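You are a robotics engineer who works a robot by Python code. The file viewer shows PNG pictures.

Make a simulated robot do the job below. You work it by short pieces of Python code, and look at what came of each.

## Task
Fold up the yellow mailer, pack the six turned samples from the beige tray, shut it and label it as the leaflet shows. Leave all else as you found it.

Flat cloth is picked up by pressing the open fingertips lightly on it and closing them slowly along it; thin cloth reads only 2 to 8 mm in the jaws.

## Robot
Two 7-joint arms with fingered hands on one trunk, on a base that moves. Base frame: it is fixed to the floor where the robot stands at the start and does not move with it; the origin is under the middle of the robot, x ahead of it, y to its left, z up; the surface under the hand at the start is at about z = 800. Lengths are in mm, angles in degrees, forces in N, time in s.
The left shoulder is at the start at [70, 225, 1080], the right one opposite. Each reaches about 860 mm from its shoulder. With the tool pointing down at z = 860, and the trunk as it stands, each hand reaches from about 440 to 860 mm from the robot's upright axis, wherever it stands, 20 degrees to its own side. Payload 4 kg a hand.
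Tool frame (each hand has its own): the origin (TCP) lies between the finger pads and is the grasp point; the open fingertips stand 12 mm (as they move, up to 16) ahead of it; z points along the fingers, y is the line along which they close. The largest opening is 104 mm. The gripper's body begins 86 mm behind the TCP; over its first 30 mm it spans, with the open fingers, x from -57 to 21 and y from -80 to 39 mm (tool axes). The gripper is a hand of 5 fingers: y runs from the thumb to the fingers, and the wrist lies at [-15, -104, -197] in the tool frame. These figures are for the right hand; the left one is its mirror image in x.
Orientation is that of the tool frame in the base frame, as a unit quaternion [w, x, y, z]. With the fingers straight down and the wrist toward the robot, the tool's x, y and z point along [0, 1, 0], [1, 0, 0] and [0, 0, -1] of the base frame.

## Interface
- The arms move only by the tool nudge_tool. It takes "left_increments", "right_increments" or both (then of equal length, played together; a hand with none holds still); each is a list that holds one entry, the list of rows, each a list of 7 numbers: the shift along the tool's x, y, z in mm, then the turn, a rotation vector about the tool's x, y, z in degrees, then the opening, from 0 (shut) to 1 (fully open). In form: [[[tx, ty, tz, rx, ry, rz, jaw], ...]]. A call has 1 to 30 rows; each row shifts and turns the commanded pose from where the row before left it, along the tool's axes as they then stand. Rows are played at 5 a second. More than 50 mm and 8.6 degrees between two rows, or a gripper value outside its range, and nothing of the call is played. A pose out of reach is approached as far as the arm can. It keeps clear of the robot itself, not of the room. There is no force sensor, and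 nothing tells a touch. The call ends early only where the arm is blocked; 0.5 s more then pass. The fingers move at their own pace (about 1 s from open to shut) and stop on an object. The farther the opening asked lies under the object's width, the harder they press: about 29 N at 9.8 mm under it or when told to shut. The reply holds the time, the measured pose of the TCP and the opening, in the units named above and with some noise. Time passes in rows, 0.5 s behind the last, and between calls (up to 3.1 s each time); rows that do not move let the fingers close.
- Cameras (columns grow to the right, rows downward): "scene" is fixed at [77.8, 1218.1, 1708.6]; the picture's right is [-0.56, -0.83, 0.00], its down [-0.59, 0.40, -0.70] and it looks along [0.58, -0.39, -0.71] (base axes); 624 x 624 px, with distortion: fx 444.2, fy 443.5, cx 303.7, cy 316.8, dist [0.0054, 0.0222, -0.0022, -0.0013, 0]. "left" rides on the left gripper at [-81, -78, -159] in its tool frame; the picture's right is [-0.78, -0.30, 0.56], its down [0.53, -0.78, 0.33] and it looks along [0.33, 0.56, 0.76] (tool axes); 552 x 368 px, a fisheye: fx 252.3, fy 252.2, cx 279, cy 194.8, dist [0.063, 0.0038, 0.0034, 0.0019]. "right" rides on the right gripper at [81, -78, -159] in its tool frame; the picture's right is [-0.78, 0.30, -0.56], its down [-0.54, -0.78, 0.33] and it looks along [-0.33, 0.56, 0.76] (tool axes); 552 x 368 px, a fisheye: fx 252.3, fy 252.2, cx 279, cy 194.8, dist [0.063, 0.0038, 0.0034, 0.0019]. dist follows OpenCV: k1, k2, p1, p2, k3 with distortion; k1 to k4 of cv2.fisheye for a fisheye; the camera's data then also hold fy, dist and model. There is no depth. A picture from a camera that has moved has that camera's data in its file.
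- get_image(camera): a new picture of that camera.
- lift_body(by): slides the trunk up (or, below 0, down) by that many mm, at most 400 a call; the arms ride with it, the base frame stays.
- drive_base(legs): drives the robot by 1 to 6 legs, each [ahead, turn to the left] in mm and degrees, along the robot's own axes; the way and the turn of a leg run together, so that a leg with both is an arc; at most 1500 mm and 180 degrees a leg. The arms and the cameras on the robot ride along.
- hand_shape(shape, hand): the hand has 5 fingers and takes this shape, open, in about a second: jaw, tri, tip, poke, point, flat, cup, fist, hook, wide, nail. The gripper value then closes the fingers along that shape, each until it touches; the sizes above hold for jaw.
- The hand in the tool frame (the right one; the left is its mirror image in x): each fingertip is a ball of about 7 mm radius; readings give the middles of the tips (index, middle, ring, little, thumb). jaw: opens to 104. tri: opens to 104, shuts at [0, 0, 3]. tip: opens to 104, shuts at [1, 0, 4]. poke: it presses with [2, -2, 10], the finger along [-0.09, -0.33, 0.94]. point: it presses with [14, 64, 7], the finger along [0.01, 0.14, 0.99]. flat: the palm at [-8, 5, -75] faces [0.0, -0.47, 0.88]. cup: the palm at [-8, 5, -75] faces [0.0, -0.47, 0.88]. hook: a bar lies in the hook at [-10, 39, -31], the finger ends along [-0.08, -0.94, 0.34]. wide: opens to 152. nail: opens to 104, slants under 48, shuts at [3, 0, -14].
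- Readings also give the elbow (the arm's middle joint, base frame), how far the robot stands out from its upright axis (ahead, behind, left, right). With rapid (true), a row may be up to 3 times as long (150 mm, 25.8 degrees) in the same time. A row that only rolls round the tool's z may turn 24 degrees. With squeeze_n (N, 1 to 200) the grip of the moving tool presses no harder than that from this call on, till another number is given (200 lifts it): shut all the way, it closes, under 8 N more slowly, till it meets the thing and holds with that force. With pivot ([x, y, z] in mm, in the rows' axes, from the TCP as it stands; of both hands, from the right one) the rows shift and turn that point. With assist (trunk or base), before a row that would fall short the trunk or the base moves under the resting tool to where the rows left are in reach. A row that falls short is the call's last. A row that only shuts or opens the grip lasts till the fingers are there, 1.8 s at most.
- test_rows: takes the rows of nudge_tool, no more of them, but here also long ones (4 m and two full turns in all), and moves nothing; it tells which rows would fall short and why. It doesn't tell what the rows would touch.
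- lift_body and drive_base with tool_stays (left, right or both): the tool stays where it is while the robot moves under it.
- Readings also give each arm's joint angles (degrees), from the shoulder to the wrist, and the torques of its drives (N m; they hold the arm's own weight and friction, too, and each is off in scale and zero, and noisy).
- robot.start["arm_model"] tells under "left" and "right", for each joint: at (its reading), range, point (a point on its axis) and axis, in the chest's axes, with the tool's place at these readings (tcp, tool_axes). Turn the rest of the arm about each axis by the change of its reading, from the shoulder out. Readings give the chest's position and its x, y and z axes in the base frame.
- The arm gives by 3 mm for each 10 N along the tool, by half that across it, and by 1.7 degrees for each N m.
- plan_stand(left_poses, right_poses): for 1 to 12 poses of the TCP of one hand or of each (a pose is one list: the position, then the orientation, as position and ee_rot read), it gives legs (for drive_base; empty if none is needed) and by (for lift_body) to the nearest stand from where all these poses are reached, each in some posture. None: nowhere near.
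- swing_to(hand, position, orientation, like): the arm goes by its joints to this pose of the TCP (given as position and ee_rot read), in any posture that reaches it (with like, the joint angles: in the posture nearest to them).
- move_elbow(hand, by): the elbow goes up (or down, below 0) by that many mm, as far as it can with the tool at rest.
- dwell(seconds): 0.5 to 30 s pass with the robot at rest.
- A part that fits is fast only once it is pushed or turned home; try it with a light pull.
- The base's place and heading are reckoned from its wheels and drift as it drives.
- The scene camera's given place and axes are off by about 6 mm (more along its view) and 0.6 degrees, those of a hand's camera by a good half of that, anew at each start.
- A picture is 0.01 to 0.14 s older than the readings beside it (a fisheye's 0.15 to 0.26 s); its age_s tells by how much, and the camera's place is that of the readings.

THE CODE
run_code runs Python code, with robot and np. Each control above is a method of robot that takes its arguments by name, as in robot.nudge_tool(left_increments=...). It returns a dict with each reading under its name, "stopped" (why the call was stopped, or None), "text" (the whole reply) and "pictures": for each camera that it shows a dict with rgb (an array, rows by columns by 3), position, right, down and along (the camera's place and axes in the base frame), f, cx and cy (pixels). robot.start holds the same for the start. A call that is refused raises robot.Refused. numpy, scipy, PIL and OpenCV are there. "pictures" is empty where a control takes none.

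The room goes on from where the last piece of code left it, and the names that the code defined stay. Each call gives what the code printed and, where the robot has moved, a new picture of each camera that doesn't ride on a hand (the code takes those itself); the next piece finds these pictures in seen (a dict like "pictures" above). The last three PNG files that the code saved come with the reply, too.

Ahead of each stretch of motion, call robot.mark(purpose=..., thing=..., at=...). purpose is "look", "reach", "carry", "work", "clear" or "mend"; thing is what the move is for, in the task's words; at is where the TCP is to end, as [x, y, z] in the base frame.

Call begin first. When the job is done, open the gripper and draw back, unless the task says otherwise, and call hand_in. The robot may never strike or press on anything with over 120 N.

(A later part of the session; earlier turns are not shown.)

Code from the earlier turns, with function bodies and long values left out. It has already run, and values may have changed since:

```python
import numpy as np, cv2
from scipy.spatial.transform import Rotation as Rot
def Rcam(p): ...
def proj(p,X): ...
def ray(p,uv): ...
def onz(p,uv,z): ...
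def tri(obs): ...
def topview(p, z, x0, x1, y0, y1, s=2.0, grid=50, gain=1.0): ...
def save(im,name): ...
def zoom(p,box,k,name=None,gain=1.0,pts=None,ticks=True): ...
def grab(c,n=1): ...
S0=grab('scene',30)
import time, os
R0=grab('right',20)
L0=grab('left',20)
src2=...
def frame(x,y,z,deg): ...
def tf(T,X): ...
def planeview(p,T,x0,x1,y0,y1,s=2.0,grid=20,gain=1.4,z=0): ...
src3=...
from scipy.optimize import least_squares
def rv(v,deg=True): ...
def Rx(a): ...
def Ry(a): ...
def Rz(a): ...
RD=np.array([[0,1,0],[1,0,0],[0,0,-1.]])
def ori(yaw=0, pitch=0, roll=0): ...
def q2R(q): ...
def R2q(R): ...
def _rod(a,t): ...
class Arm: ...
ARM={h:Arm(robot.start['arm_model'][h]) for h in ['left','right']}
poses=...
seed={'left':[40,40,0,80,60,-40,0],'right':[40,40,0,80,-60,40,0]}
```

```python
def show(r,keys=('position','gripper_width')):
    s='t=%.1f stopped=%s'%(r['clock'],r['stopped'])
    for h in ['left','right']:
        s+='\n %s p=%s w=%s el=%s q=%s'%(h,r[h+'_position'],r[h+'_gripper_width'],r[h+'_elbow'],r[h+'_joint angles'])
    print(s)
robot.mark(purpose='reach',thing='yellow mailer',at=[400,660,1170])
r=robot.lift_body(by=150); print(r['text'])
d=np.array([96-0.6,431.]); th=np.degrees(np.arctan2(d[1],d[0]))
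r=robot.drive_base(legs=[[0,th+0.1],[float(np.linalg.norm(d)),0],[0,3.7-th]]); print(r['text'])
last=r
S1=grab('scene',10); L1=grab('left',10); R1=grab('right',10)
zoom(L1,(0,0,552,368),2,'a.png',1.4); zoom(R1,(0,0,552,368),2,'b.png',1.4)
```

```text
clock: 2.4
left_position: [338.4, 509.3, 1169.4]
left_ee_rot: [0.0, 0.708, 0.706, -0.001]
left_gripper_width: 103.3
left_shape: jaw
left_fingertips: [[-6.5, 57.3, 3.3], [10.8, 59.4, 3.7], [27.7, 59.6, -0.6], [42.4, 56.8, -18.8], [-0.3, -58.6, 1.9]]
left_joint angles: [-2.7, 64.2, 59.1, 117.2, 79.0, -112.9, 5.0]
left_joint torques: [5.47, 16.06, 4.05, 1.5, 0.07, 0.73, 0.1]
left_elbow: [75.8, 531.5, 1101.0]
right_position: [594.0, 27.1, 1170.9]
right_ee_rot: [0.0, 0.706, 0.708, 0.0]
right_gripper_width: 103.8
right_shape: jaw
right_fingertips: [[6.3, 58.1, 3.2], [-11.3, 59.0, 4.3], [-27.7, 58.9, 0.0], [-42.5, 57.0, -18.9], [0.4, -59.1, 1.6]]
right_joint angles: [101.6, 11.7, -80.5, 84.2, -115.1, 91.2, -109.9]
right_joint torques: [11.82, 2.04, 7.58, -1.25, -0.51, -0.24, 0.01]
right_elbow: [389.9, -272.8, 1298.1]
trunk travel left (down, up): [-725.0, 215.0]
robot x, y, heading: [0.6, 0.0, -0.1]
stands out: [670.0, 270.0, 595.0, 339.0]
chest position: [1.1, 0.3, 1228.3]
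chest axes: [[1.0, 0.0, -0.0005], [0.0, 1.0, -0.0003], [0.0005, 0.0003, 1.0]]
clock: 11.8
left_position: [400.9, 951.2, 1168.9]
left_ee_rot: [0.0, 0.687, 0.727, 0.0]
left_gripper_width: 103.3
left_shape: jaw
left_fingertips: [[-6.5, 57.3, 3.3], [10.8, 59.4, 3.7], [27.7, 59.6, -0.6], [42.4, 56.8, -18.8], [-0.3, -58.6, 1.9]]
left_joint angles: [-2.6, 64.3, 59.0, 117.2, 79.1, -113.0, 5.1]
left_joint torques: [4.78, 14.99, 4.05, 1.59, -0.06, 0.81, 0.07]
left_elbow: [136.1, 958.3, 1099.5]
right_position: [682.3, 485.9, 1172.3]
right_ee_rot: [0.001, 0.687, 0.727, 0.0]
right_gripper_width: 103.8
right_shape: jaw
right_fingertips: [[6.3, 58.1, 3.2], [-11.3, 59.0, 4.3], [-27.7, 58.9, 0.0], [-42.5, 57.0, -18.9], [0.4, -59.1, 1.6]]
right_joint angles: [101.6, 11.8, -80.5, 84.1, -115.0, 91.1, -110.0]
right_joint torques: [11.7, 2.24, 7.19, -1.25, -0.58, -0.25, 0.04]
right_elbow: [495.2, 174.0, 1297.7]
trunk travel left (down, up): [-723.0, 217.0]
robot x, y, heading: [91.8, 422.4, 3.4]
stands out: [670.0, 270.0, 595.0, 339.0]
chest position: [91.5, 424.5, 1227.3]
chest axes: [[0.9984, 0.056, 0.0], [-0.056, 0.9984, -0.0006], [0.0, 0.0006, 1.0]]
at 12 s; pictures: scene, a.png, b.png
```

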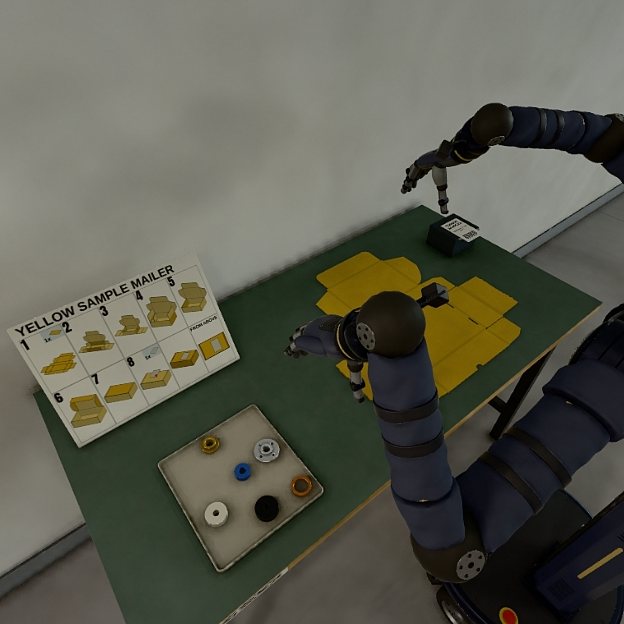

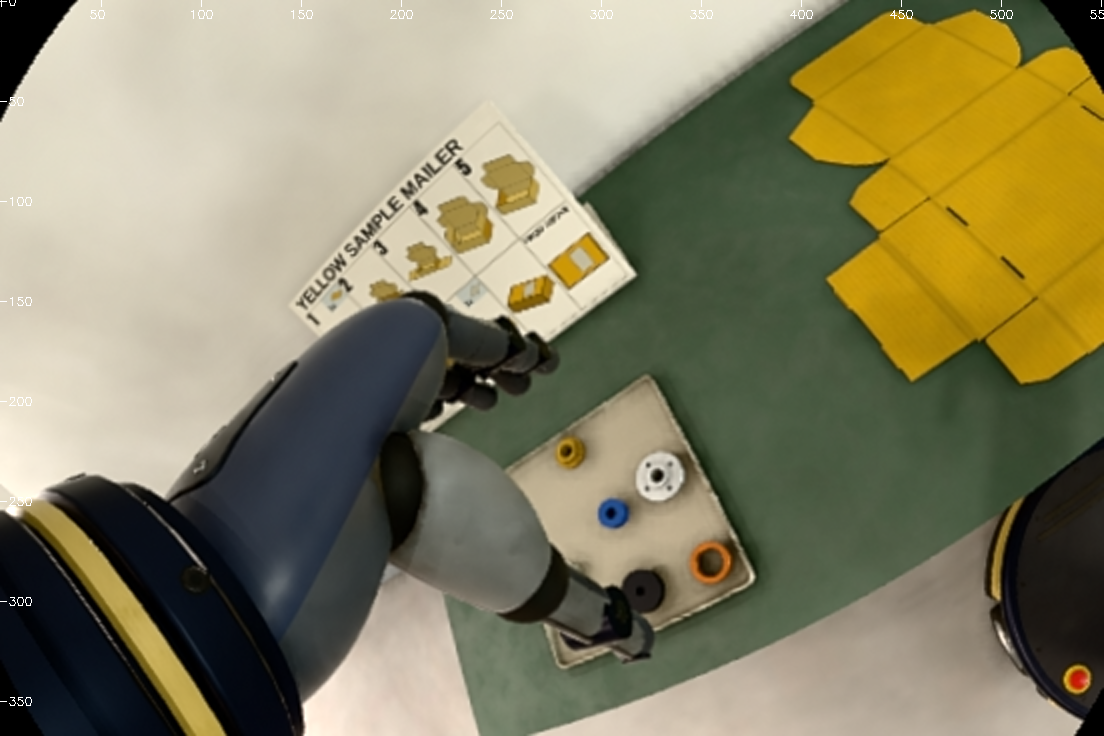

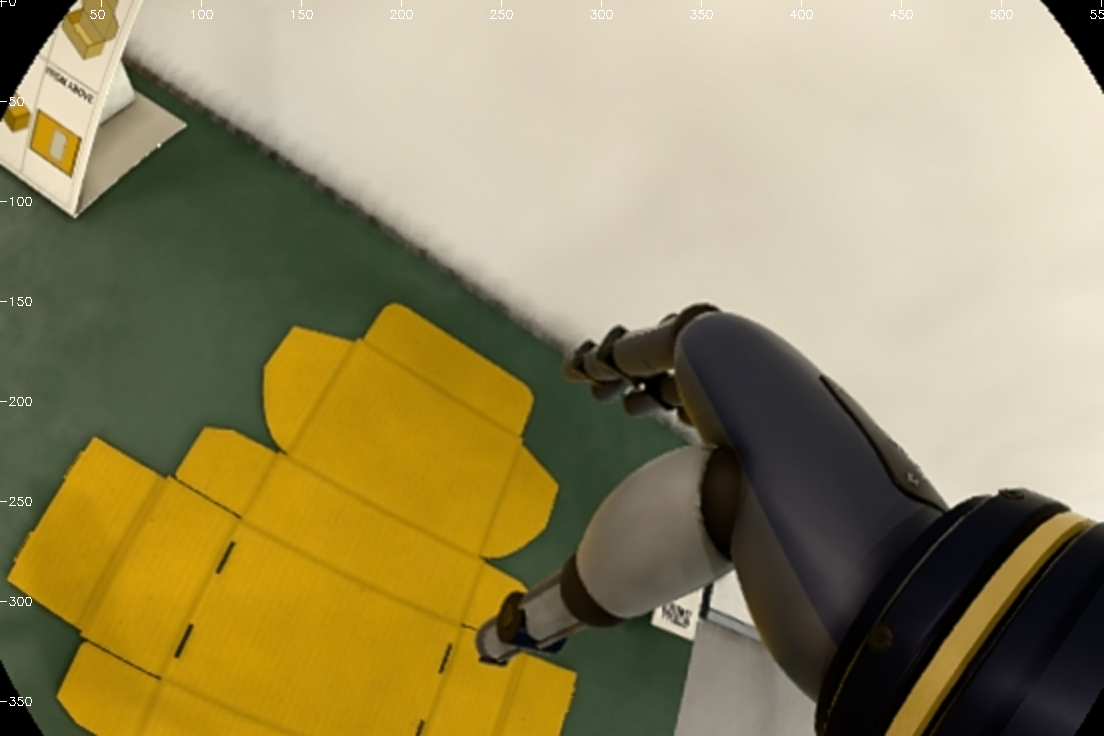

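```python
src4=r'''
def mirror(P): return [(x,-y) for x,y in P]
def make_panels():
    P={}
    a=81.5; b=129.5; w=126.5
    P['base']=(None,None,None,[(-a,-b),(a,-b),(a,b),(-a,b)])
    notch=[(-160+10*np.sin(t),10*np.cos(t)) for t in np.linspace(0,np.pi,7)]
    P['front']=('base',(-a,0),(0,1,0),[(-a,-w),(-a,w),(-160,w)]+notch+[(-160,-w)])
    P['back']=('base',(a,0),(0,-1,0),[(a,-w),(158,-w),(158,w),(a,w)])
    P['lid']=('back',(158,0),(0,-1,0),[(158,-118.5),(316,-118.5),(316,118.5),(158,118.5)])
    arc=[(369+20*np.sin(t),93.5+20*np.cos(t)) for t in np.linspace(0,np.pi/2,5)]
    P['tuck']=('lid',(316,0),(0,-1,0),[(316,113.5)]+arc+mirror(arc)[::-1]+[(316,-113.5)])
    for s,n in [(1,'L'),(-1,'R')]:
        m=(lambda Q:Q) if s>0 else mirror
        ear=[(84.5,w),(84.5,200),(88,204),(141.5,204),(154,179),(156.5,w)]
        P['eb'+n]=('back',(0,s*w),(s,0,0),m(ear))
        P['ef'+n]=('front',(0,s*w),(s,0,0),m([(-x,y) for x,y in ear]))
        P['side'+n]=('base',(0,s*b),(s,0,0),m([(-82.5,b),(-82.5,208),(82.5,208),(82.5,b)]))
        P['strip'+n]=('side'+n,(0,s*208),(s,0,0),m([(-79.5,208),(-79.5,215),(79.5,215),(79.5,208)]))
        P['in'+n]=('strip'+n,(0,s*215),(s,0,0),m([(-79,215),(-76,291),(-58,291),(-57,294),(-29,294),(-28,291),(28,291),(29,294),(57,294),(58,291),(76,291),(79,215)]))
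        P['wing'+n]=('lid',(0,s*118.5),(s,0,0),m([(161,118.5),(162,129),(168,141),(182,157),(202,173),(228,188),(287,188),(311,118.5)]))
    return P
PAN=make_panels()
SLOTS=[[(sx*26.2,sy*123),(sx*59.3,sy*123)] for sx in (1,-1) for sy in (1,-1)]
def panelT(ang,T=np.eye(4)):
    out={}
    for n,(par,h,ax,poly) in PAN.items():
        if par is None: out[n]=T; continue
        M=np.eye(4); R=rv(np.array(ax,float)*ang.get(n,0)); hp=np.array([h[0],h[1],0.]); M[:3,:3]=R; M[:3,3]=hp-R@hp
        out[n]=out[par]@M
    return out
def pp(name,x,y,ang,T=np.eye(4),z=0): return tf(panelT(ang,T)[name],[x,y,z])
def wire(p,T,ang,box=None,k=2,gain=1.4,name=None,pts=None,only=None):
    H,W=p['rgb'].shape[:2]
    if box is None: box=(0,0,W,H)
    im=zoom(p,box,k,None,gain,pts=pts); Ts=panelT(ang,T)
    for n,(par,h,ax,poly) in PAN.items():
        if only and n not in only: continue
        Q=np.array(poly+[poly[0]],float); L=[]
        for A,B in zip(Q[:-1],Q[1:]):
            for t in np.linspace(0,1,8,endpoint=False): L.append(A+(B-A)*t)
        X=tf(Ts[n],np.c_[np.array(L),np.zeros(len(L))])
        if (((X-p['position'])@p['along'])<5).any(): continue
        uv=(proj(p,X)-box[:2]+.5)*k
        cv2.polylines(im,[np.round(uv*8).astype(np.int32)],True,(255,0,60),1,cv2.LINE_AA,3)
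    if name: save(im,name)
    return im
from scipy.ndimage import map_coordinates, gaussian_filter, gaussian_filter1d
def yel(p):
    r=np.asarray(p['rgb'],np.float32); return r[...,0]-r[...,2]
def edge_samples(names=None,step=8):
    # free edges of the panels in flat coordinates: (panel, point, outward normal)
    from matplotlib.path import Path
'''
src4=src4[:src4.index('def edge_samples')]+r'''
def _inside(poly,q): return cv2.pointPolygonTest(np.array(poly,np.float32),(float(q[0]),float(q[1])),False)>=0
def edge_samples(step=8):
    out=[]
    for n,(par,h,ax,poly) in PAN.items():
        Q=np.array(poly+[poly[0]],float)
        for A,B in zip(Q[:-1],Q[1:]):
            l=np.linalg.norm(B-A)
            if l<15: continue
            d=(B-A)/l; nr=np.array([d[1],-d[0]])
            if _inside(poly,(A+B)/2+nr*0.5): nr=-nr
            for s in np.arange(5,l-4,step):
                q=A+d*s
                hinge=any(_inside(PAN[m][3],q+nr*0.5) for m in PAN if m!=n)
                near=any(_inside(PAN[m][3],q+nr*e) for m in PAN if m!=n for e in (3,6,10))
                out.append((n,q,d,nr,hinge,near))
    return out
ES=edge_samples()
def find_edges(p,T,ang,rad=4,flat=True,names=None,thr=12):
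    Y=gaussian_filter(yel(p),0.6); H,W=Y.shape; Ts=panelT(ang,T); obs=[]
    ts=np.arange(-rad-2,rad+2.01,0.25)
    for n,q,d,nr,hinge,near in ES:
        if hinge or (flat and near) or (names and n not in names): continue
        X=tf(Ts[n],np.array([[*q,0],[*(q+d),0],[*(q+nr),0]]))
        if (X[0]-p['position'])@p['along']<20: continue
        u=proj(p,X); t=u[1]-u[0]; t/=np.linalg.norm(t); m=np.array([t[1],-t[0]])
        if m@(u[2]-u[0])<0: m=-m
        if not(rad+3<u[0,0]<W-rad-3 and rad+3<u[0,1]<H-rad-3): continue
        pr=np.mean([map_coordinates(Y,(u[0]+o*t+ts[:,None]*m)[:,::-1].T,order=1) for o in (-1,0,1)],0)
        g=-np.gradient(pr,0.25); g=gaussian_filter1d(g,1.5); i=8+np.argmax(g[8:-8])
        if g[i]<thr or i in(8,len(g)-9): continue
        lo=max(i-6,0); hi=min(i+7,len(g)); ww=np.maximum(g[lo:hi]-0.4*g[i],0)
        obs.append((n,np.array([*q,0.]),u[0]+m*(ww@ts[lo:hi]/ww.sum()),m))
    return obs
def Tv(v):
    T=np.eye(4); T[:3,:3]=rv(np.array(v[3:6],float)); T[:3,3]=v[:3]; return T
def eres(p,T,ang,obs):
    Ts=panelT(ang,T); X=np.array([Ts[o[0]][:3,:3]@o[1]+Ts[o[0]][:3,3] for o in obs])
    return np.sum((proj(p,X)-np.array([o[2] for o in obs]))*np.array([o[3] for o in obs]),1)
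def fit_flat(p,T,dof=6,rads=(8,4,2,2)):
    for rad in rads:
        obs=find_edges(p,T,{},rad)
        def mk(v): return T@Tv(v if dof==6 else [v[0],v[1],0,0,0,v[2]])
        s=least_squares(lambda v:np.r_[eres(p,mk(v),{},obs),v*1e-3],np.zeros(dof),loss='cauchy',f_scale=0.4 if rad<5 else 1.5)
        T=mk(s.x)
    return T,obs,np.median(np.abs(s.fun))
def Tstr(T): return np.round(T[:3,3],1).tolist(),np.round(Rot.from_matrix(T[:3,:3]).as_euler('ZYX',degrees=True),2).tolist()
'''
open('u.py','a').write(src4); exec(src4)
FITS={}
for n,p,T in [('S0',S0,frame(573,452,802,3.7)),('L0',L0,frame(581,461,802,3.8)),('R0',R0,frame(576,466,802,3.6)),('L1',L1,frame(578,461,802,3.7)),('R1',R1,frame(578,461,802,3.7))]:
    T3,o,e3=fit_flat(p,T,3); T6,o,e6=fit_flat(p,T3,6,(3,2,2)); FITS[n]=(p,T6,o)
    print(n,len(o),Tstr(T3),round(e3,2),Tstr(T6),round(e6,2))
wire(R1,FITS['R1'][1],{},(0,130,320,368),5,name='a.png')
wire(L1,FITS['L1'][1],{},(380,0,552,200),6,name='b.png');
```

```text
S0 228 ([572.5, 452.0, 802.0], [3.78, 0.0, 0.0]) 0.18 ([572.7, 451.8, 801.8], [3.74, 0.13, -0.05]) 0.09
L0 201 ([579.4, 459.7, 802.0], [4.05, 0.0, 0.0]) 0.5 ([578.9, 460.5, 803.7], [3.96, -0.44, -0.07]) 0.14
R0 96 ([575.3, 464.9, 802.0], [3.86, 0.0, 0.0]) 0.21 ([576.5, 465.6, 795.2], [3.67, -0.63, -1.13]) 0.07
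L1 160 ([580.3, 457.1, 802.0], [4.36, 0.0, 0.0]) 0.48 ([576.5, 458.9, 805.7], [4.65, -0.51, 0.32]) 0.06
R1 163 ([576.3, 459.7, 802.0], [4.69, 0.0, 0.0]) 0.41 ([575.4, 459.8, 799.8], [4.55, -0.72, 0.29]) 0.2
at 12 s; pictures: a.png, b.png
```

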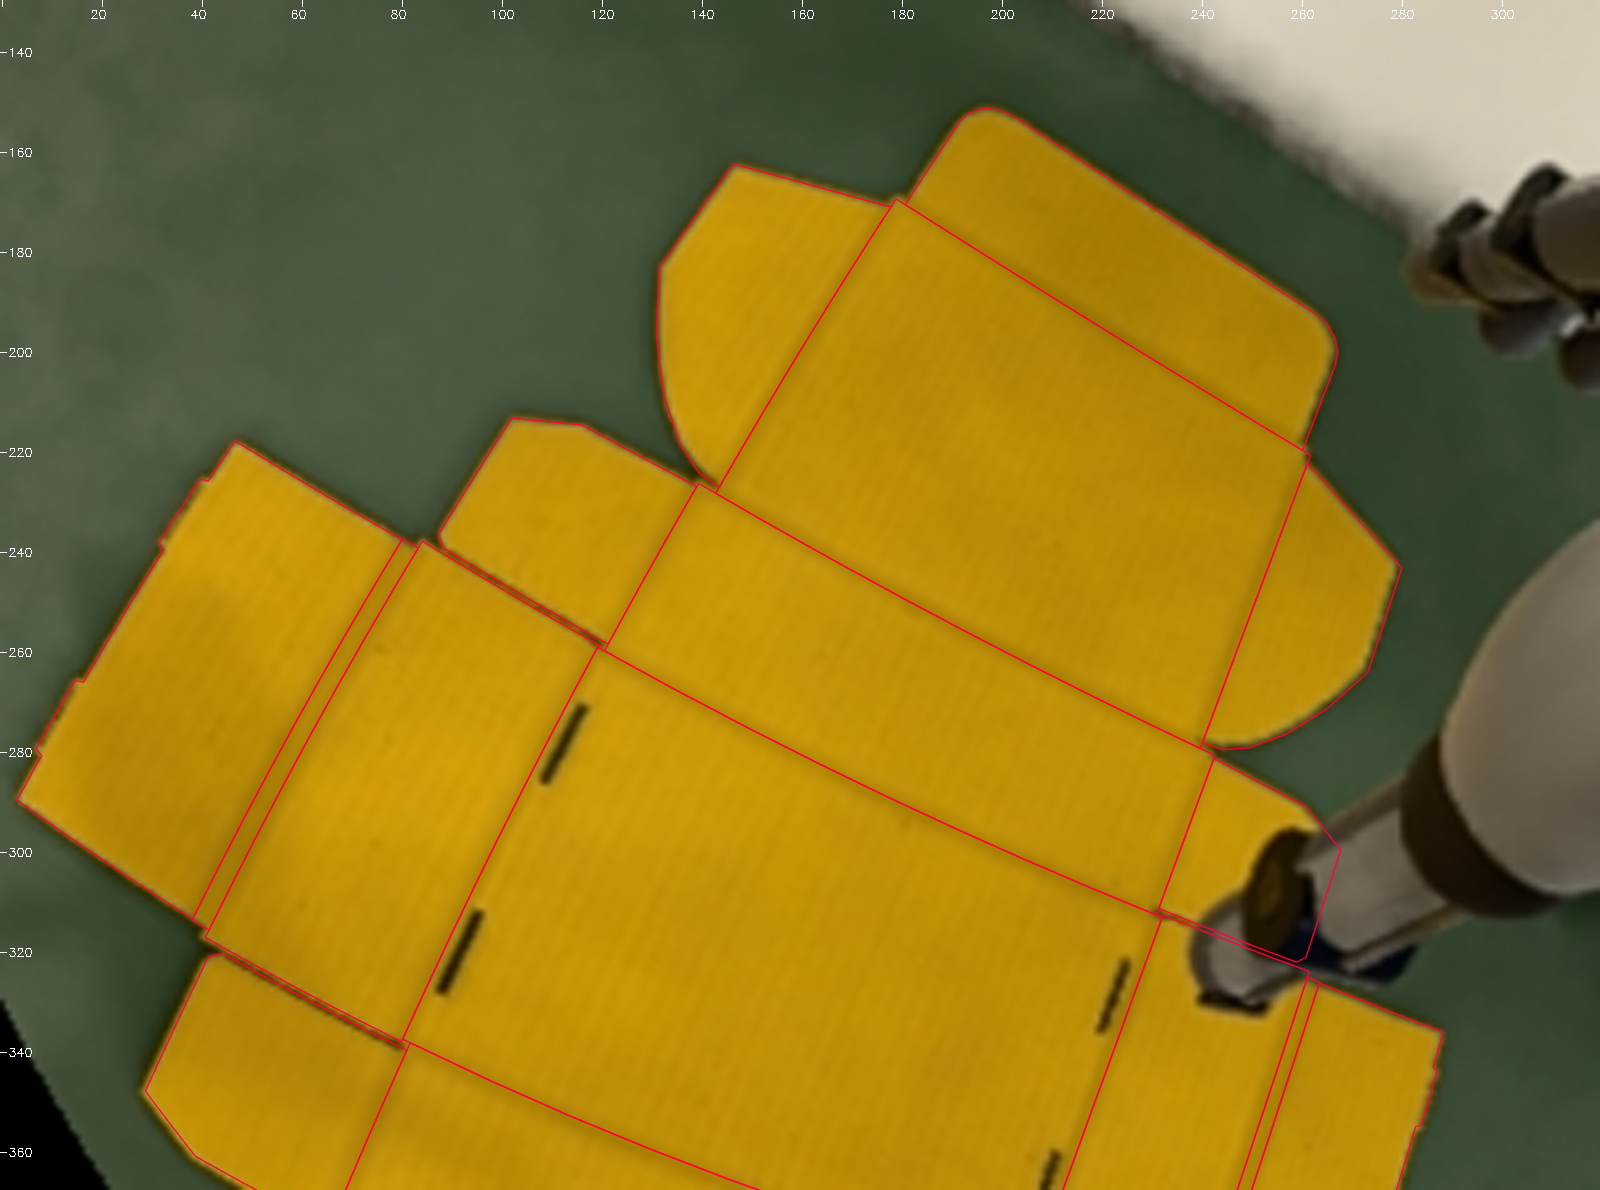

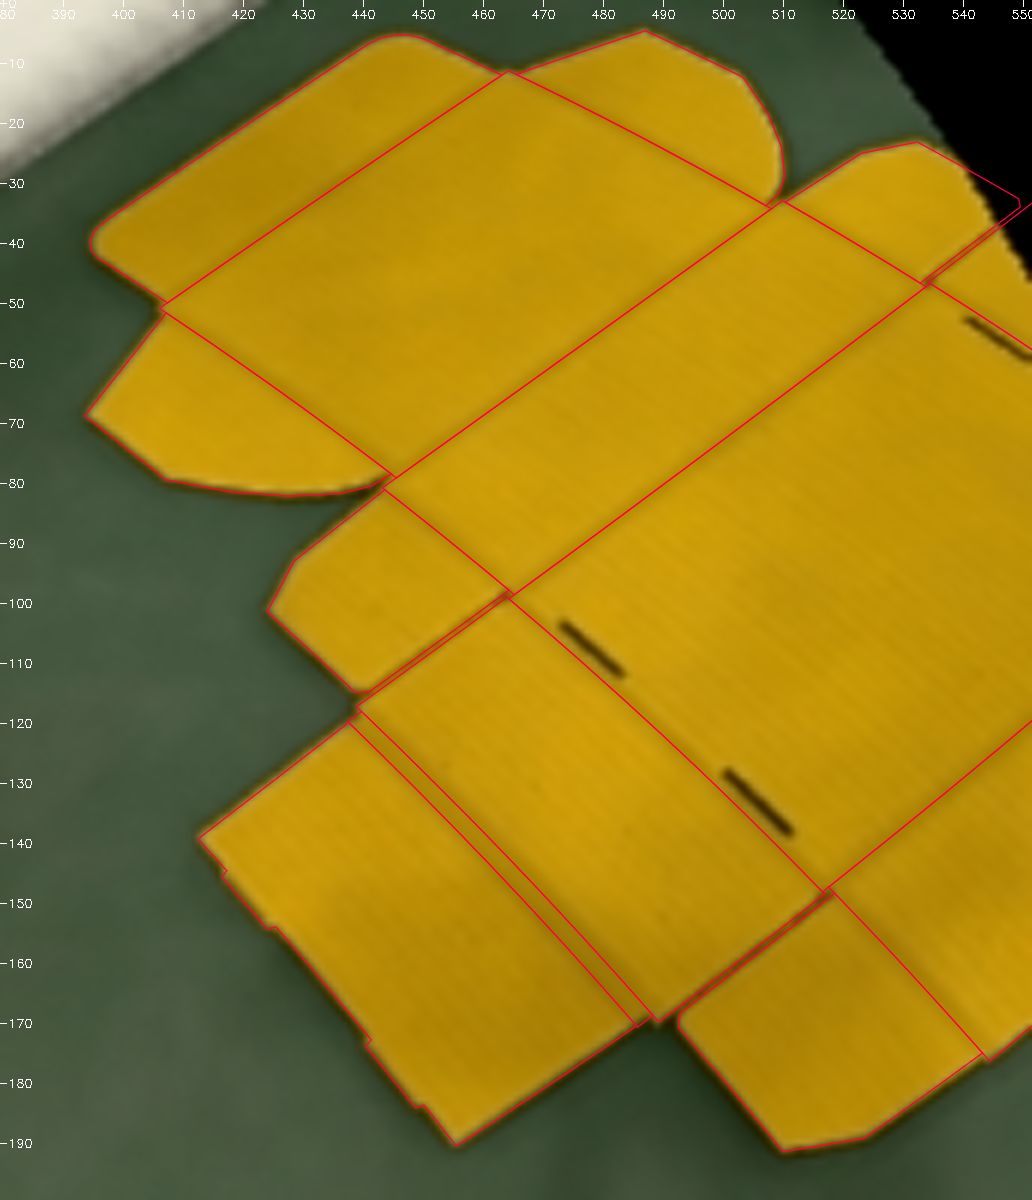

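```python
src5=r'''
from scipy.interpolate import PchipInterpolator, CubicSpline
from scipy.spatial.transform import RotationSpline
HS=['left','right']
def meas(r,h):
    return tf(WI,r[h+'_position']), WI[:3,:3]@q2R(r[h+'_ee_rot'])
def ypr(R):
    M=R@RD.T; e=Rot.from_matrix(M).as_euler('ZXY',degrees=True); return np.round([e[0],-e[2],e[1]],1)
def ang_between(A,B): return np.degrees(np.linalg.norm(Rot.from_matrix(A.T@B).as_rotvec()))
def path(h,wps,v=45,w=8,n=None,ease=True,start=None,smooth=True):
    # wps: list of (p,R,jaw) (None keeps); gives one pose per row
    K=[start or CMD[h]]
    for p,R,j in wps: K.append((K[-1][0] if p is None else np.array(p,float),K[-1][1] if R is None else R,K[-1][2] if j is None else j))
    d=[max(np.linalg.norm(b[0]-a[0])/v,ang_between(a[1],b[1])/w,abs(b[2]-a[2])/0.25,1e-3) for a,b in zip(K[:-1],K[1:])]
    s=np.r_[0,np.cumsum(d)]
    P=np.array([k[0] for k in K]); J=np.array([k[2] for k in K])
    if smooth and len(K)>2: fp=PchipInterpolator(s,P); fj=PchipInterpolator(s,J)
    else:
        fp=lambda t:np.array([np.interp(t,s,P[:,i]) for i in range(3)]); fj=lambda t:np.interp(t,s,J)
    from scipy.spatial.transform import Slerp
    fr=Slerp(s,Rot.from_matrix([k[1] for k in K]))
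    N=n or max(1,int(np.ceil(s[-1]+(2 if ease and s[-1]>2 else 0)-1e-6)))
    while True:
        if ease and N>=4:
            sp=np.ones(N); sp[0]=sp[-1]=0.35; sp[1]=sp[-2]=0.75
        else: sp=np.ones(N)
        t=np.minimum(np.cumsum(sp)/sp.sum()*s[-1],s[-1])
        out=[(np.array(fp(x)),fr(x).as_matrix(),float(np.clip(fj(x),0,1))) for x in t]
        pr=[K[0]]+out
        if all(np.linalg.norm(b[0]-a[0])<49.5 and ang_between(a[1],b[1])<8.5 for a,b in zip(pr[:-1],pr[1:])): return out
        N+=1
def rows_of(h,poses,start=None):
    p,R,j=start or CMD[h]; rows=[]
    for q,S,jj in poses:
        rows.append([*map(float,R.T@(q-p)),*map(float,np.degrees(Rot.from_matrix(R.T@S).as_rotvec())),float(jj)]); p,R=q,S
    return rows
def pad(L,Rr):
    n=max(len(L or []),len(Rr or []))
    return [None if not X else list(X)+[X[-1]]*(n-len(X)) for X in (L,Rr)],n
def test(L=None,R=None):
    (L,R),n=pad(L,R); kw={}
    st=max(1,int(np.ceil(n/30)))
    for h,X in zip(HS,(L,R)):
        if X: kw[h+'_increments']=[rows_of(h,X[::-1][::st][::-1])]
    r=robot.test_rows(**kw); print(r['text']); return r
def rep(r,full=False):
    print('t=%.1f stopped=%s'%(r['clock'],r['stopped']))
    for h in HS:
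        p,R=meas(r,h)
        print(' %s p=%s dev=%s ypr=%s dang=%.1f w=%.1f el=%s q=%s'%(h[0],np.round(p,1),np.round(p-CMD[h][0],1),ypr(R),ang_between(R,CMD[h][1]),r[h+'_gripper_width'],np.round(tf(WI,r[h+'_elbow'])),np.round(r[h+'_joint angles'])))
        if full: print('    tips',r[h+'_fingertips'],'tq',r[h+'_joint torques'])
def play(L=None,R=None,quiet=False,full=False,**opt):
    global last
    (L,R),n=pad(L,R)
    for i in range(0,n,30):
        kw={}
        for h,X in zip(HS,(L,R)):
            if X: kw[h+'_increments']=[rows_of(h,X[i:i+30])]
        r=robot.nudge_tool(**kw,**opt); last=r
        for h,X in zip(HS,(L,R)):
            if X: CMD[h]=X[i:i+30][-1]
        LOG.append(r)
        if r['stopped']:
            print('STOPPED',r['text']); break
    if not quiet: rep(r,full)
    return r
def mark(purpose,thing,p): robot.mark(purpose=purpose,thing=thing,at=[float(x) for x in np.round(tf(WT,p),1)])
CAMT={'left':np.array([-81.,-78,-159]),'right':np.array([81.,-78,-159])}
def toW(p):
    q=dict(p); q['position']=tf(WI,p['position'])
    for k in ('right','down','along'): q[k]=WI[:3,:3]@p[k]
    return q
'''
open('u.py','a').write(src5); exec(src5)
WT=frame(576,459.5,800,4.55); WI=np.linalg.inv(WT); LOG=[]
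CMD={h:(*meas(last,h),1.0) for h in HS}
# noise of the readings, from the pictures' camera places
for h in HS:
    ps=[robot.get_image(camera=h)['pictures'][h] for i in range(20)]
    P=np.array([p['position'] for p in ps]); A=np.array([p['along'] for p in ps])
    print(h,P.std(0),np.degrees(A.std(0)))
    p,R=CMD[h][:2]; c=toW(ps[0]); print(R.T@(tf(WI,P.mean(0))-p),np.round(Rcam(c)@R,4), ypr(R))
rep(last)
pl=path('left',[((0,80,70),ori(-80,10),0.15)]); pr=path('right',[((-150,-70,70),ori(10),0.4)],n=len(pl))
print(len(pl)); test(pl,pr);
```

```text
left [5.68434189e-14 1.13686838e-13 0.00000000e+00] [0.00000000e+00 6.36110936e-15 6.36110936e-15]
[ -80.76924472  -78.89219928 -158.6       ] [[-0.7765 -0.2971  0.5557]
 [ 0.535  -0.7768  0.3322]
 [ 0.3329  0.5553  0.7621]] [-1.3 -0.   0. ]
right [1.13686838e-13 1.13686838e-13 2.27373675e-13] [1.27222187e-14 6.36110936e-15 0.00000000e+00]
[  80.01376423  -77.8721541  -157.72354025] [[-0.7768  0.2966 -0.5557]
 [-0.5346 -0.7768  0.3327]
 [-0.3329  0.5555  0.7619]] [-1.3  0.1 -0.1]
t=11.8 stopped=None
 l p=[-135.5  504.   368.9] dev=[0. 0. 0.] ypr=[-1.3 -0.   0. ] dang=0.0 w=103.3 el=[-399.  532.  300.] q=[  -3.   64.   59.  117.   79. -113.    5.]
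 r p=[108.1  17.9 372.3] dev=[0. 0. 0.] ypr=[-1.3  0.1 -0.1] dang=0.0 w=103.8 el=[-103. -278.  498.] q=[ 102.   12.  -80.   84. -115.   91. -110.]
14
every row is in reach
left fingertips at the last pose, as now bent (base frame): [[577.0, 482.0, 878.0], [594.0, 485.0, 877.0], [611.0, 489.0, 881.0], [624.0, 499.0, 900.0], [554.0, 595.0, 859.0]]
right fingertips at the last pose, as now bent (base frame): [[486.0, 397.0, 867.0], [492.0, 381.0, 866.0], [496.0, 364.0, 870.0], [498.0, 349.0, 889.0], [375.0, 362.0, 868.0]]
at 12 s; pictures: scene
```

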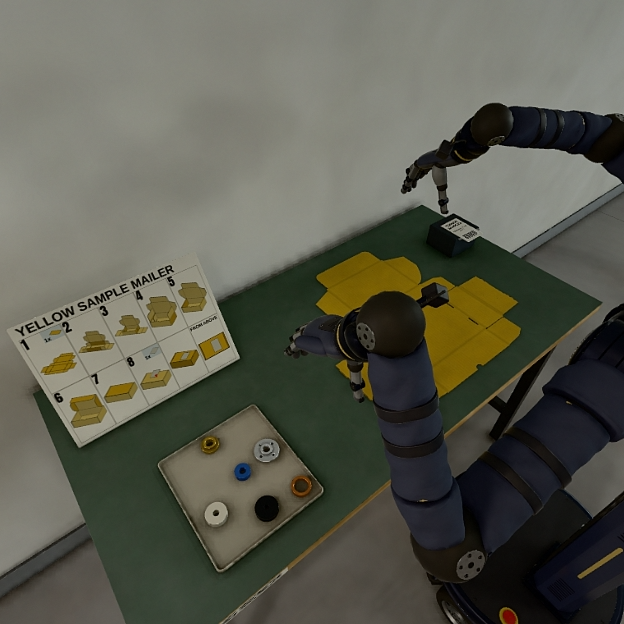

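```python
mark('reach','yellow mailer',(-150,-70,70))
r=robot.hand_shape(shape='nail',hand='right'); print(r['right_fingertips'],r['right_gripper_width'])
play(pl,pr,full=True)
def look(n=6):
    return {c:toW(grab(c,n)) for c in ['left','right','scene']}
V=look(); VS=[V]
zoom(V['left'],(0,0,552,368),2,'a.png',1.4); zoom(V['right'],(0,0,552,368),3,'b.png',1.4);
```

```text
[[-0.6, 58.9, 1.0], [-9.1, -2.4, -45.0], [-26.5, -6.8, -53.6], [-36.3, -8.9, -56.1], [0.4, -59.1, 1.6]] 97.8
t=16.1 stopped=None
 l p=[-1.3 78.  70. ] dev=[-1.3 -2.   0. ] ypr=[-79.9  10.2  -0.1] dang=0.2 w=15.7 el=[-257.  388.  180.] q=[ 28.  32. -34. 100.  74. -70. -45.]
    tips [[-5.7, 16.0, 4.1], [10.5, 15.2, 3.9], [26.3, 16.0, 0.1], [42.7, 17.1, -12.8], [0.4, -14.1, 3.0]] tq [12.61, 4.13, 5.08, 5.84, 0.52, 0.75, 0.1]
 r p=[-151.   -70.6   68.7] dev=[-1.  -0.6 -1.3] ypr=[9.9 0.  0.3] dang=0.3 w=41.3 el=[-159. -397.  325.] q=[  70.   33. -113.  139. -164.   90.  -77.]
    tips [[0.8, 27.4, -13.9], [-9.8, -4.5, -47.1], [-25.2, -6.5, -56.1], [-36.0, -8.1, -62.5], [1.1, -27.5, -14.9]] tq [7.08, 3.05, 5.5, 2.2, -0.5, -0.03, 0.01]
at 16 s; pictures: scene, a.png, b.png
```

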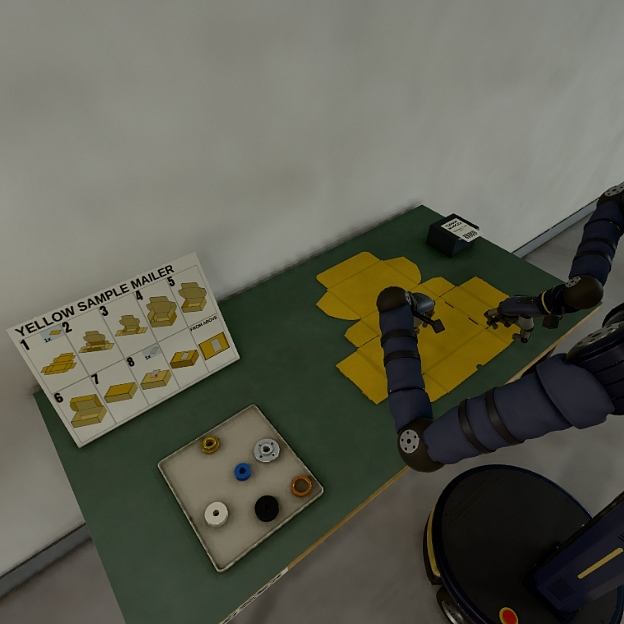

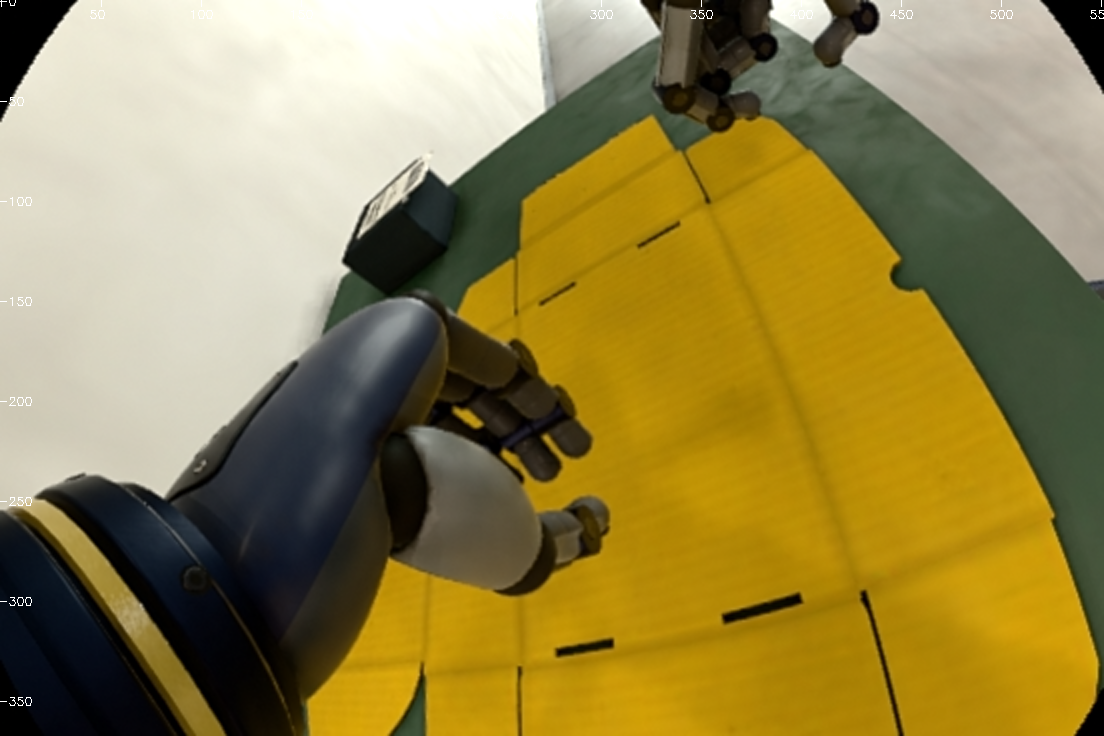

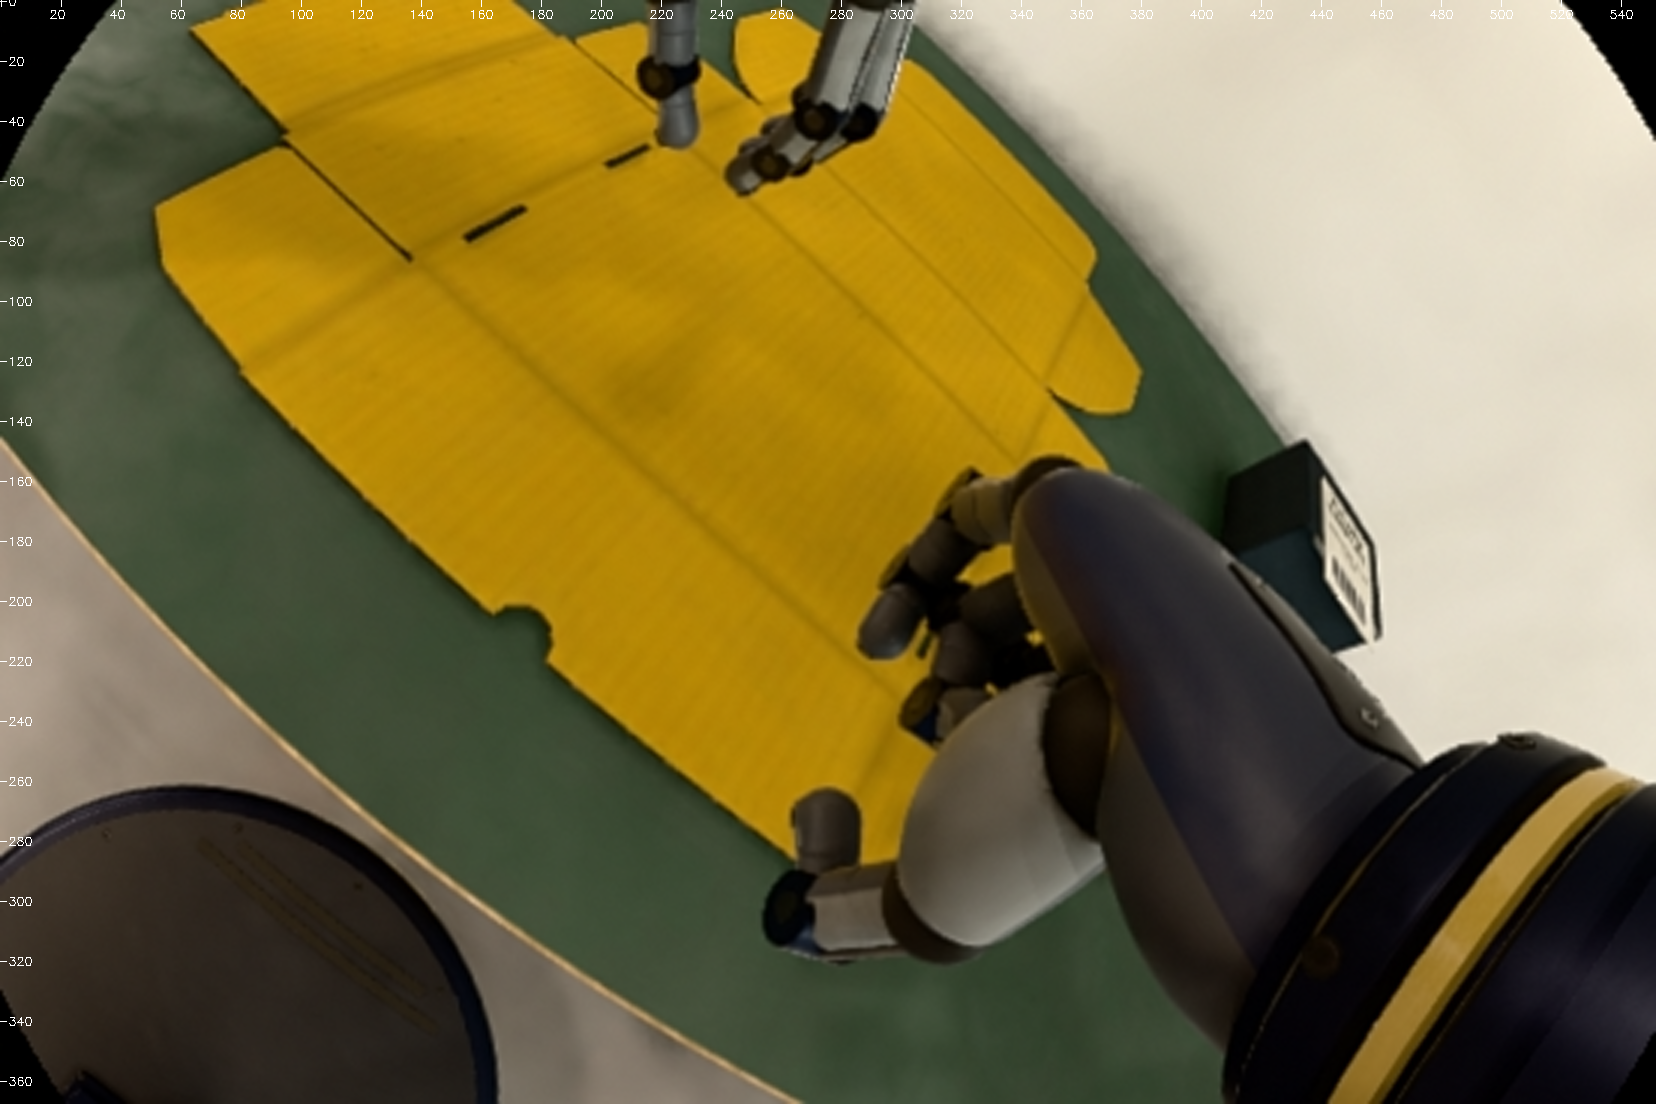

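```python
V=look(15); VS[-1]=V
zoom(V['left'],(315,0,450,80),10,'a.png',2.0)
T0=frame(0,0,1.5,0)
for c in HS:
    T3,o,e3=fit_flat(V[c],T0,3); T6,o,e6=fit_flat(V[c],T3,6,(3,2,2)); FITS[c+'2']=(V[c],T6,o)
    print(c,len(o),Tstr(T3),round(e3,2),Tstr(T6),round(e6,2))
    p,R=meas(last,c); print(R.T@(V[c]['position']-p),np.round(Rcam(V[c])@R,4))
p,R=meas(last,'right'); tips=p+np.array(last['right_fingertips'])@R.T
zoom(V['right'],(240,150,360,330),7,'b.png',2.0,pts=tips)
p,R=meas(last,'left'); tips=p+np.array(last['left_fingertips'])@R.T
zoom(V['left'],(220,160,330,300),7,'c.png',2.0,pts=tips);
```

```text
left 98 ([-4.2, -3.9, 1.5], [-0.01, 0.0, 0.0]) 0.3 ([-3.0, 5.9, 6.1], [-0.29, -0.04, -0.08]) 0.05
[ -79.71319856  -76.92862855 -159.2624001 ] [[-0.7763 -0.2968  0.5562]
 [ 0.5352 -0.7763  0.3328]
 [ 0.333   0.556   0.7616]]
right 134 ([-2.4, 2.5, 1.5], [0.09, 0.0, 0.0]) 0.41 ([-1.9, 4.7, 0.7], [-0.16, -0.33, -0.34]) 0.08
[  82.04751805  -79.4304863  -159.19843789] [[-0.7747  0.2965 -0.5585]
 [-0.5362 -0.7763  0.3315]
 [-0.3352  0.5563  0.7603]]
at 16 s; pictures: a.png, b.png, c.png
```

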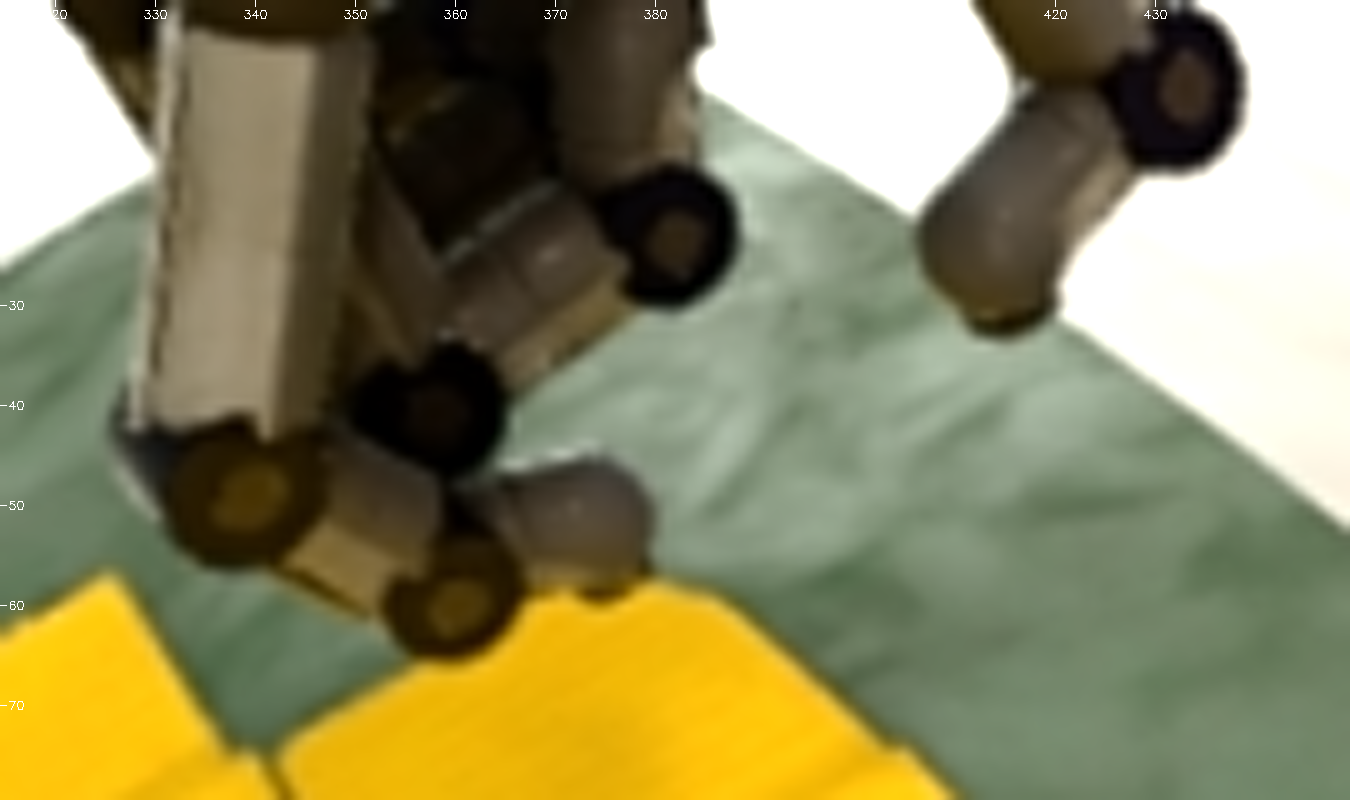

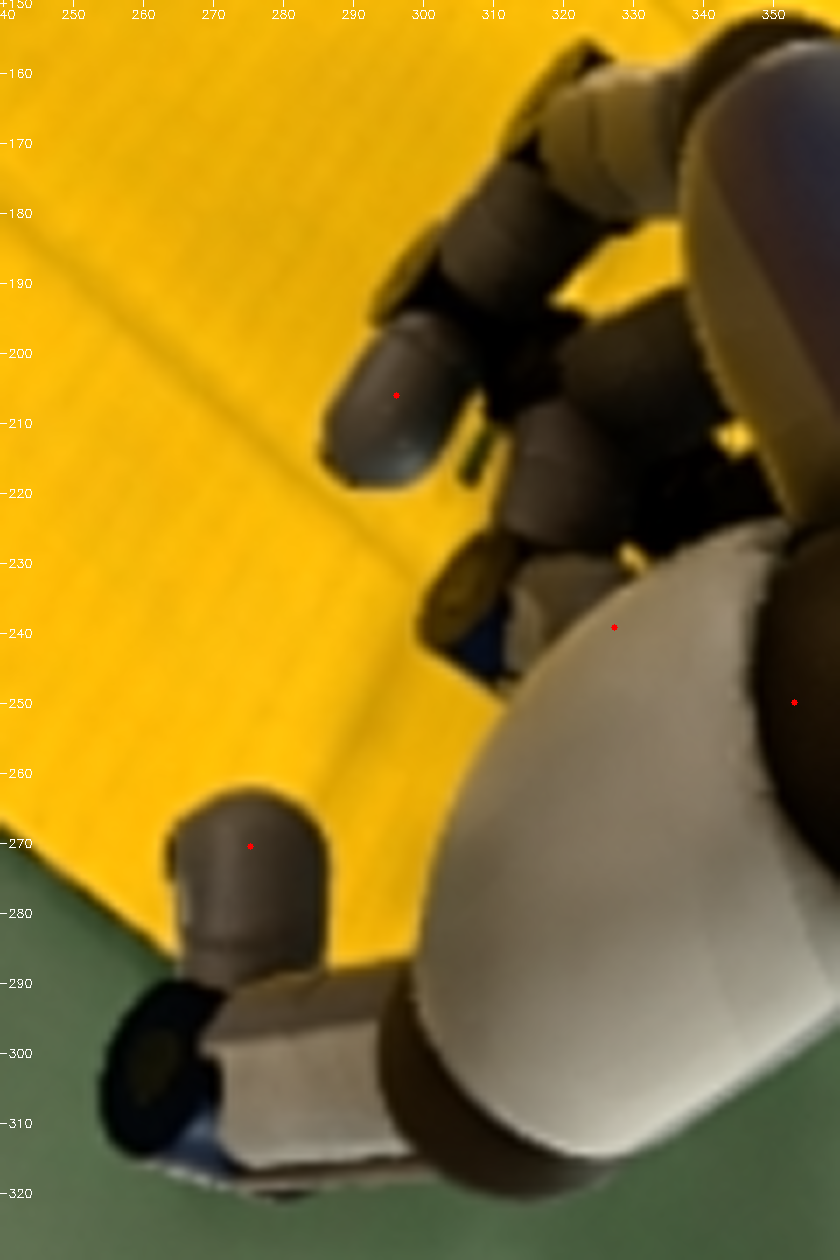

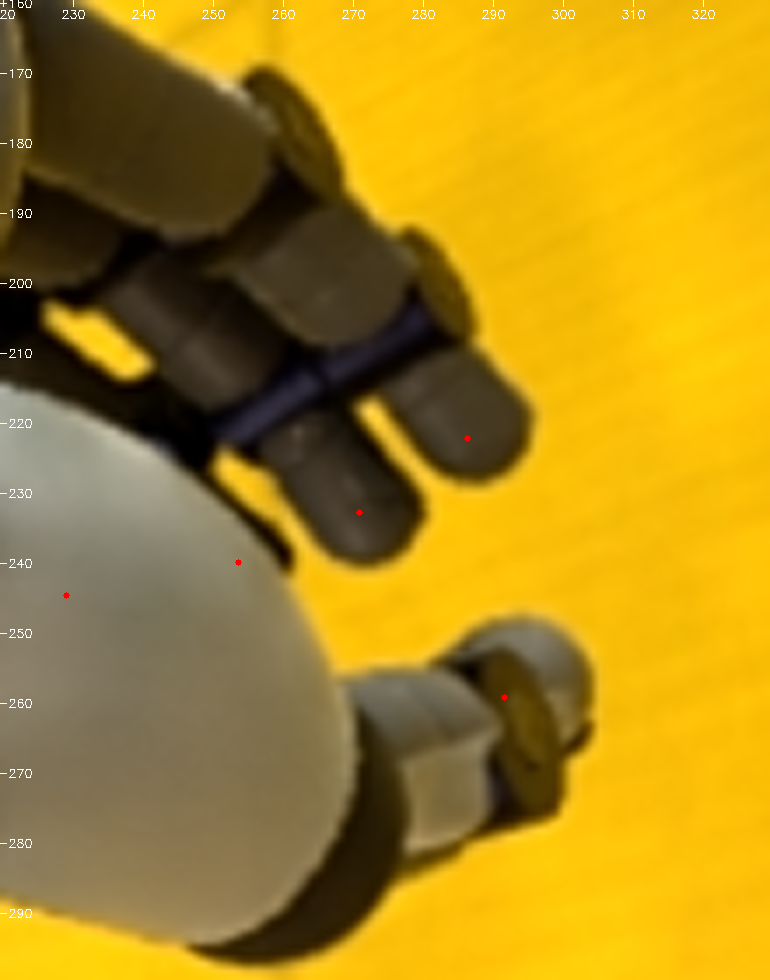

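```python
def corr(p,v):
    # v: shift (mm) and turn (deg) in the camera's own axes
    q=dict(p); Rc=Rcam(p); q['position']=p['position']+Rc.T@np.array(v[:3]); Rn=rv(np.array(v[3:6],float)).T@Rc
    q['right'],q['down'],q['along']=Rn; return q
CAL=[('left',0,toW(L0),FITS['L0'][2]),('right',0,toW(R0),FITS['R0'][2]),('left',1,toW(L1),FITS['L1'][2]),('right',1,toW(R1),FITS['R1'][2]),
     ('left',1,FITS['left2'][0],FITS['left2'][2]),('right',1,FITS['right2'][0],FITS['right2'][2])]
def calib(CAL,nposes,z0=1.5,zs=3,x0=None):
    def unpack(x): return {'left':x[:6],'right':x[6:12]},x[12],x[13],x[14:].reshape(-1,3)
    def f(x,parts=False):
        C,z,sc,P=unpack(x); out=[]
        for c,i,p,o in CAL:
            T=frame(P[i,0],P[i,1],z,P[i,2]); T[:3,:3]*=1+sc/1000
            out.append(eres(corr(p,C[c]),T,{},o)/0.3*np.sqrt(40/len(o)))
        if parts: return out
        return np.concatenate(out+[x[[0,1,2,6,7,8]]/2.5,x[[3,4,5,9,10,11]]/0.3,[(z-z0)/zs,sc/8]])
    s=least_squares(f,np.r_[np.zeros(12),z0,0,np.zeros(3*nposes)],loss='soft_l1')
    cov=np.linalg.inv(s.jac.T@s.jac)
    print(np.round(s.x,2)); print(np.round(np.sqrt(np.diag(cov)),2)); print([round(float(np.median(np.abs(a))),2) for a in f(s.x,True)])
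    return unpack(s.x)
CC,zt,sc,PB=calib(CAL,2)
for c,i,p,o in CAL:
    T6,o,e6=fit_flat(corr(p,CC[c]),frame(PB[i,0],PB[i,1],zt,PB[i,2]),6,(2,2)); print(c,i,Tstr(T6),round(e6,2))
p,R=meas(last,'left'); print(proj(corr(V['left'],CC['left']),p+np.array(last['left_fingertips'])@R.T))
p,R=meas(last,'right'); print(proj(corr(V['right'],CC['right']),p+np.array(last['right_fingertips'])@R.T))
```

```text
[-1.99  1.23  6.12 -0.02  0.15  0.18  3.35 -2.19  1.97 -0.24 -0.25  0.27
  1.2   0.76  4.25  5.21 -0.97  1.07  1.98 -0.29]
[1.46 0.83 1.5  0.05 0.05 0.05 1.17 1.04 1.57 0.05 0.05 0.04 2.1  0.68
 0.49 0.5  0.07 0.41 0.44 0.06]
[0.34, 0.37, 0.38, 0.73, 0.44, 0.31]
left 0 ([5.4, 3.7, -1.2], [-0.77, -0.28, -0.08]) 0.12
right 0 ([4.8, 5.2, -2.2], [-1.14, -0.42, -0.82]) 0.08
left 1 ([0.8, 2.7, 1.2], [-0.08, -0.35, 0.3]) 0.06
right 1 ([0.7, 0.8, 0.5], [-0.25, -0.5, 0.57]) 0.19
left 1 ([1.3, 3.3, 2.2], [-0.47, -0.03, 0.07]) 0.04
right 1 ([1.2, 3.1, 0.7], [-0.42, -0.06, -0.12]) 0.08
[[288.50089753 221.30067721]
 [272.61249699 232.23834563]
 [254.70994763 239.70121381]
 [229.33157329 244.69730372]
 [294.29379027 259.43469277]]
[[293.19704173 207.88738567]
 [323.88824216 241.97362211]
 [349.9643001  252.73511544]
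 [367.98295309 260.29209709]
 [271.67699803 273.35210548]]
at 16 s; pictures: none, as the robot has not moved
```

```python
pL=corr(V['left'],CC['left']); pR=corr(V['right'],CC['right']); p,R=meas(last,'right')
for n,a,b in [('thumb ball',(275,273.5),(413.5,24)),('thumb IP disc',(261.5,302),(432.7,8.5)),('index ball',(293,211),(373.5,51.5)),('index DIP',(297,188),(360.5,60)),('index PIP',(317,163),(339.3,48.5))]:
    X,e=tri([(pR,a),(pL,b)]); print(n,np.round(R.T@(X-p),1),np.round(e,1))
# points on the plane x_tool=1
def on_tool_plane(c,uv,x=1):
    r=ray(c,uv)[0]; o=R.T@(c['position']-p); d=R.T@r; return np.round(o+d*(x-o[0])/d[0],1)
for n,uv in [('thumb nail',(414,33)),('thumb ball',(413.5,24)),('idx nail',(375,59.5)),('idx ball',(373.5,51.5))]: print(n,on_tool_plane(pL,uv))
print(last['right_fingertips'])
```

```text
thumb ball [ -1.7 -26.3 -13.9] [0.2 0.2]
thumb IP disc [  4.3 -49.  -20.1] [0.1 0.1]
index ball [  0.3  24.7 -14.2] [0. 0.]
index DIP [  5.8  41.9 -18.3] [0.4 0.4]
index PIP [  8.3  54.  -41.3] [0.2 0.2]
thumb nail [  1.  -22.1  -6.6]
thumb ball [  1.  -25.  -15.3]
idx nail [ 1.  27.2 -6.4]
idx ball [  1.   25.  -14.7]
[[0.8, 27.4, -13.9], [-9.8, -4.5, -47.1], [-25.2, -6.5, -56.1], [-36.0, -8.1, -62.5], [1.1, -27.5, -14.9]]
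at 16 s; pictures: none, as the robot has not moved
```

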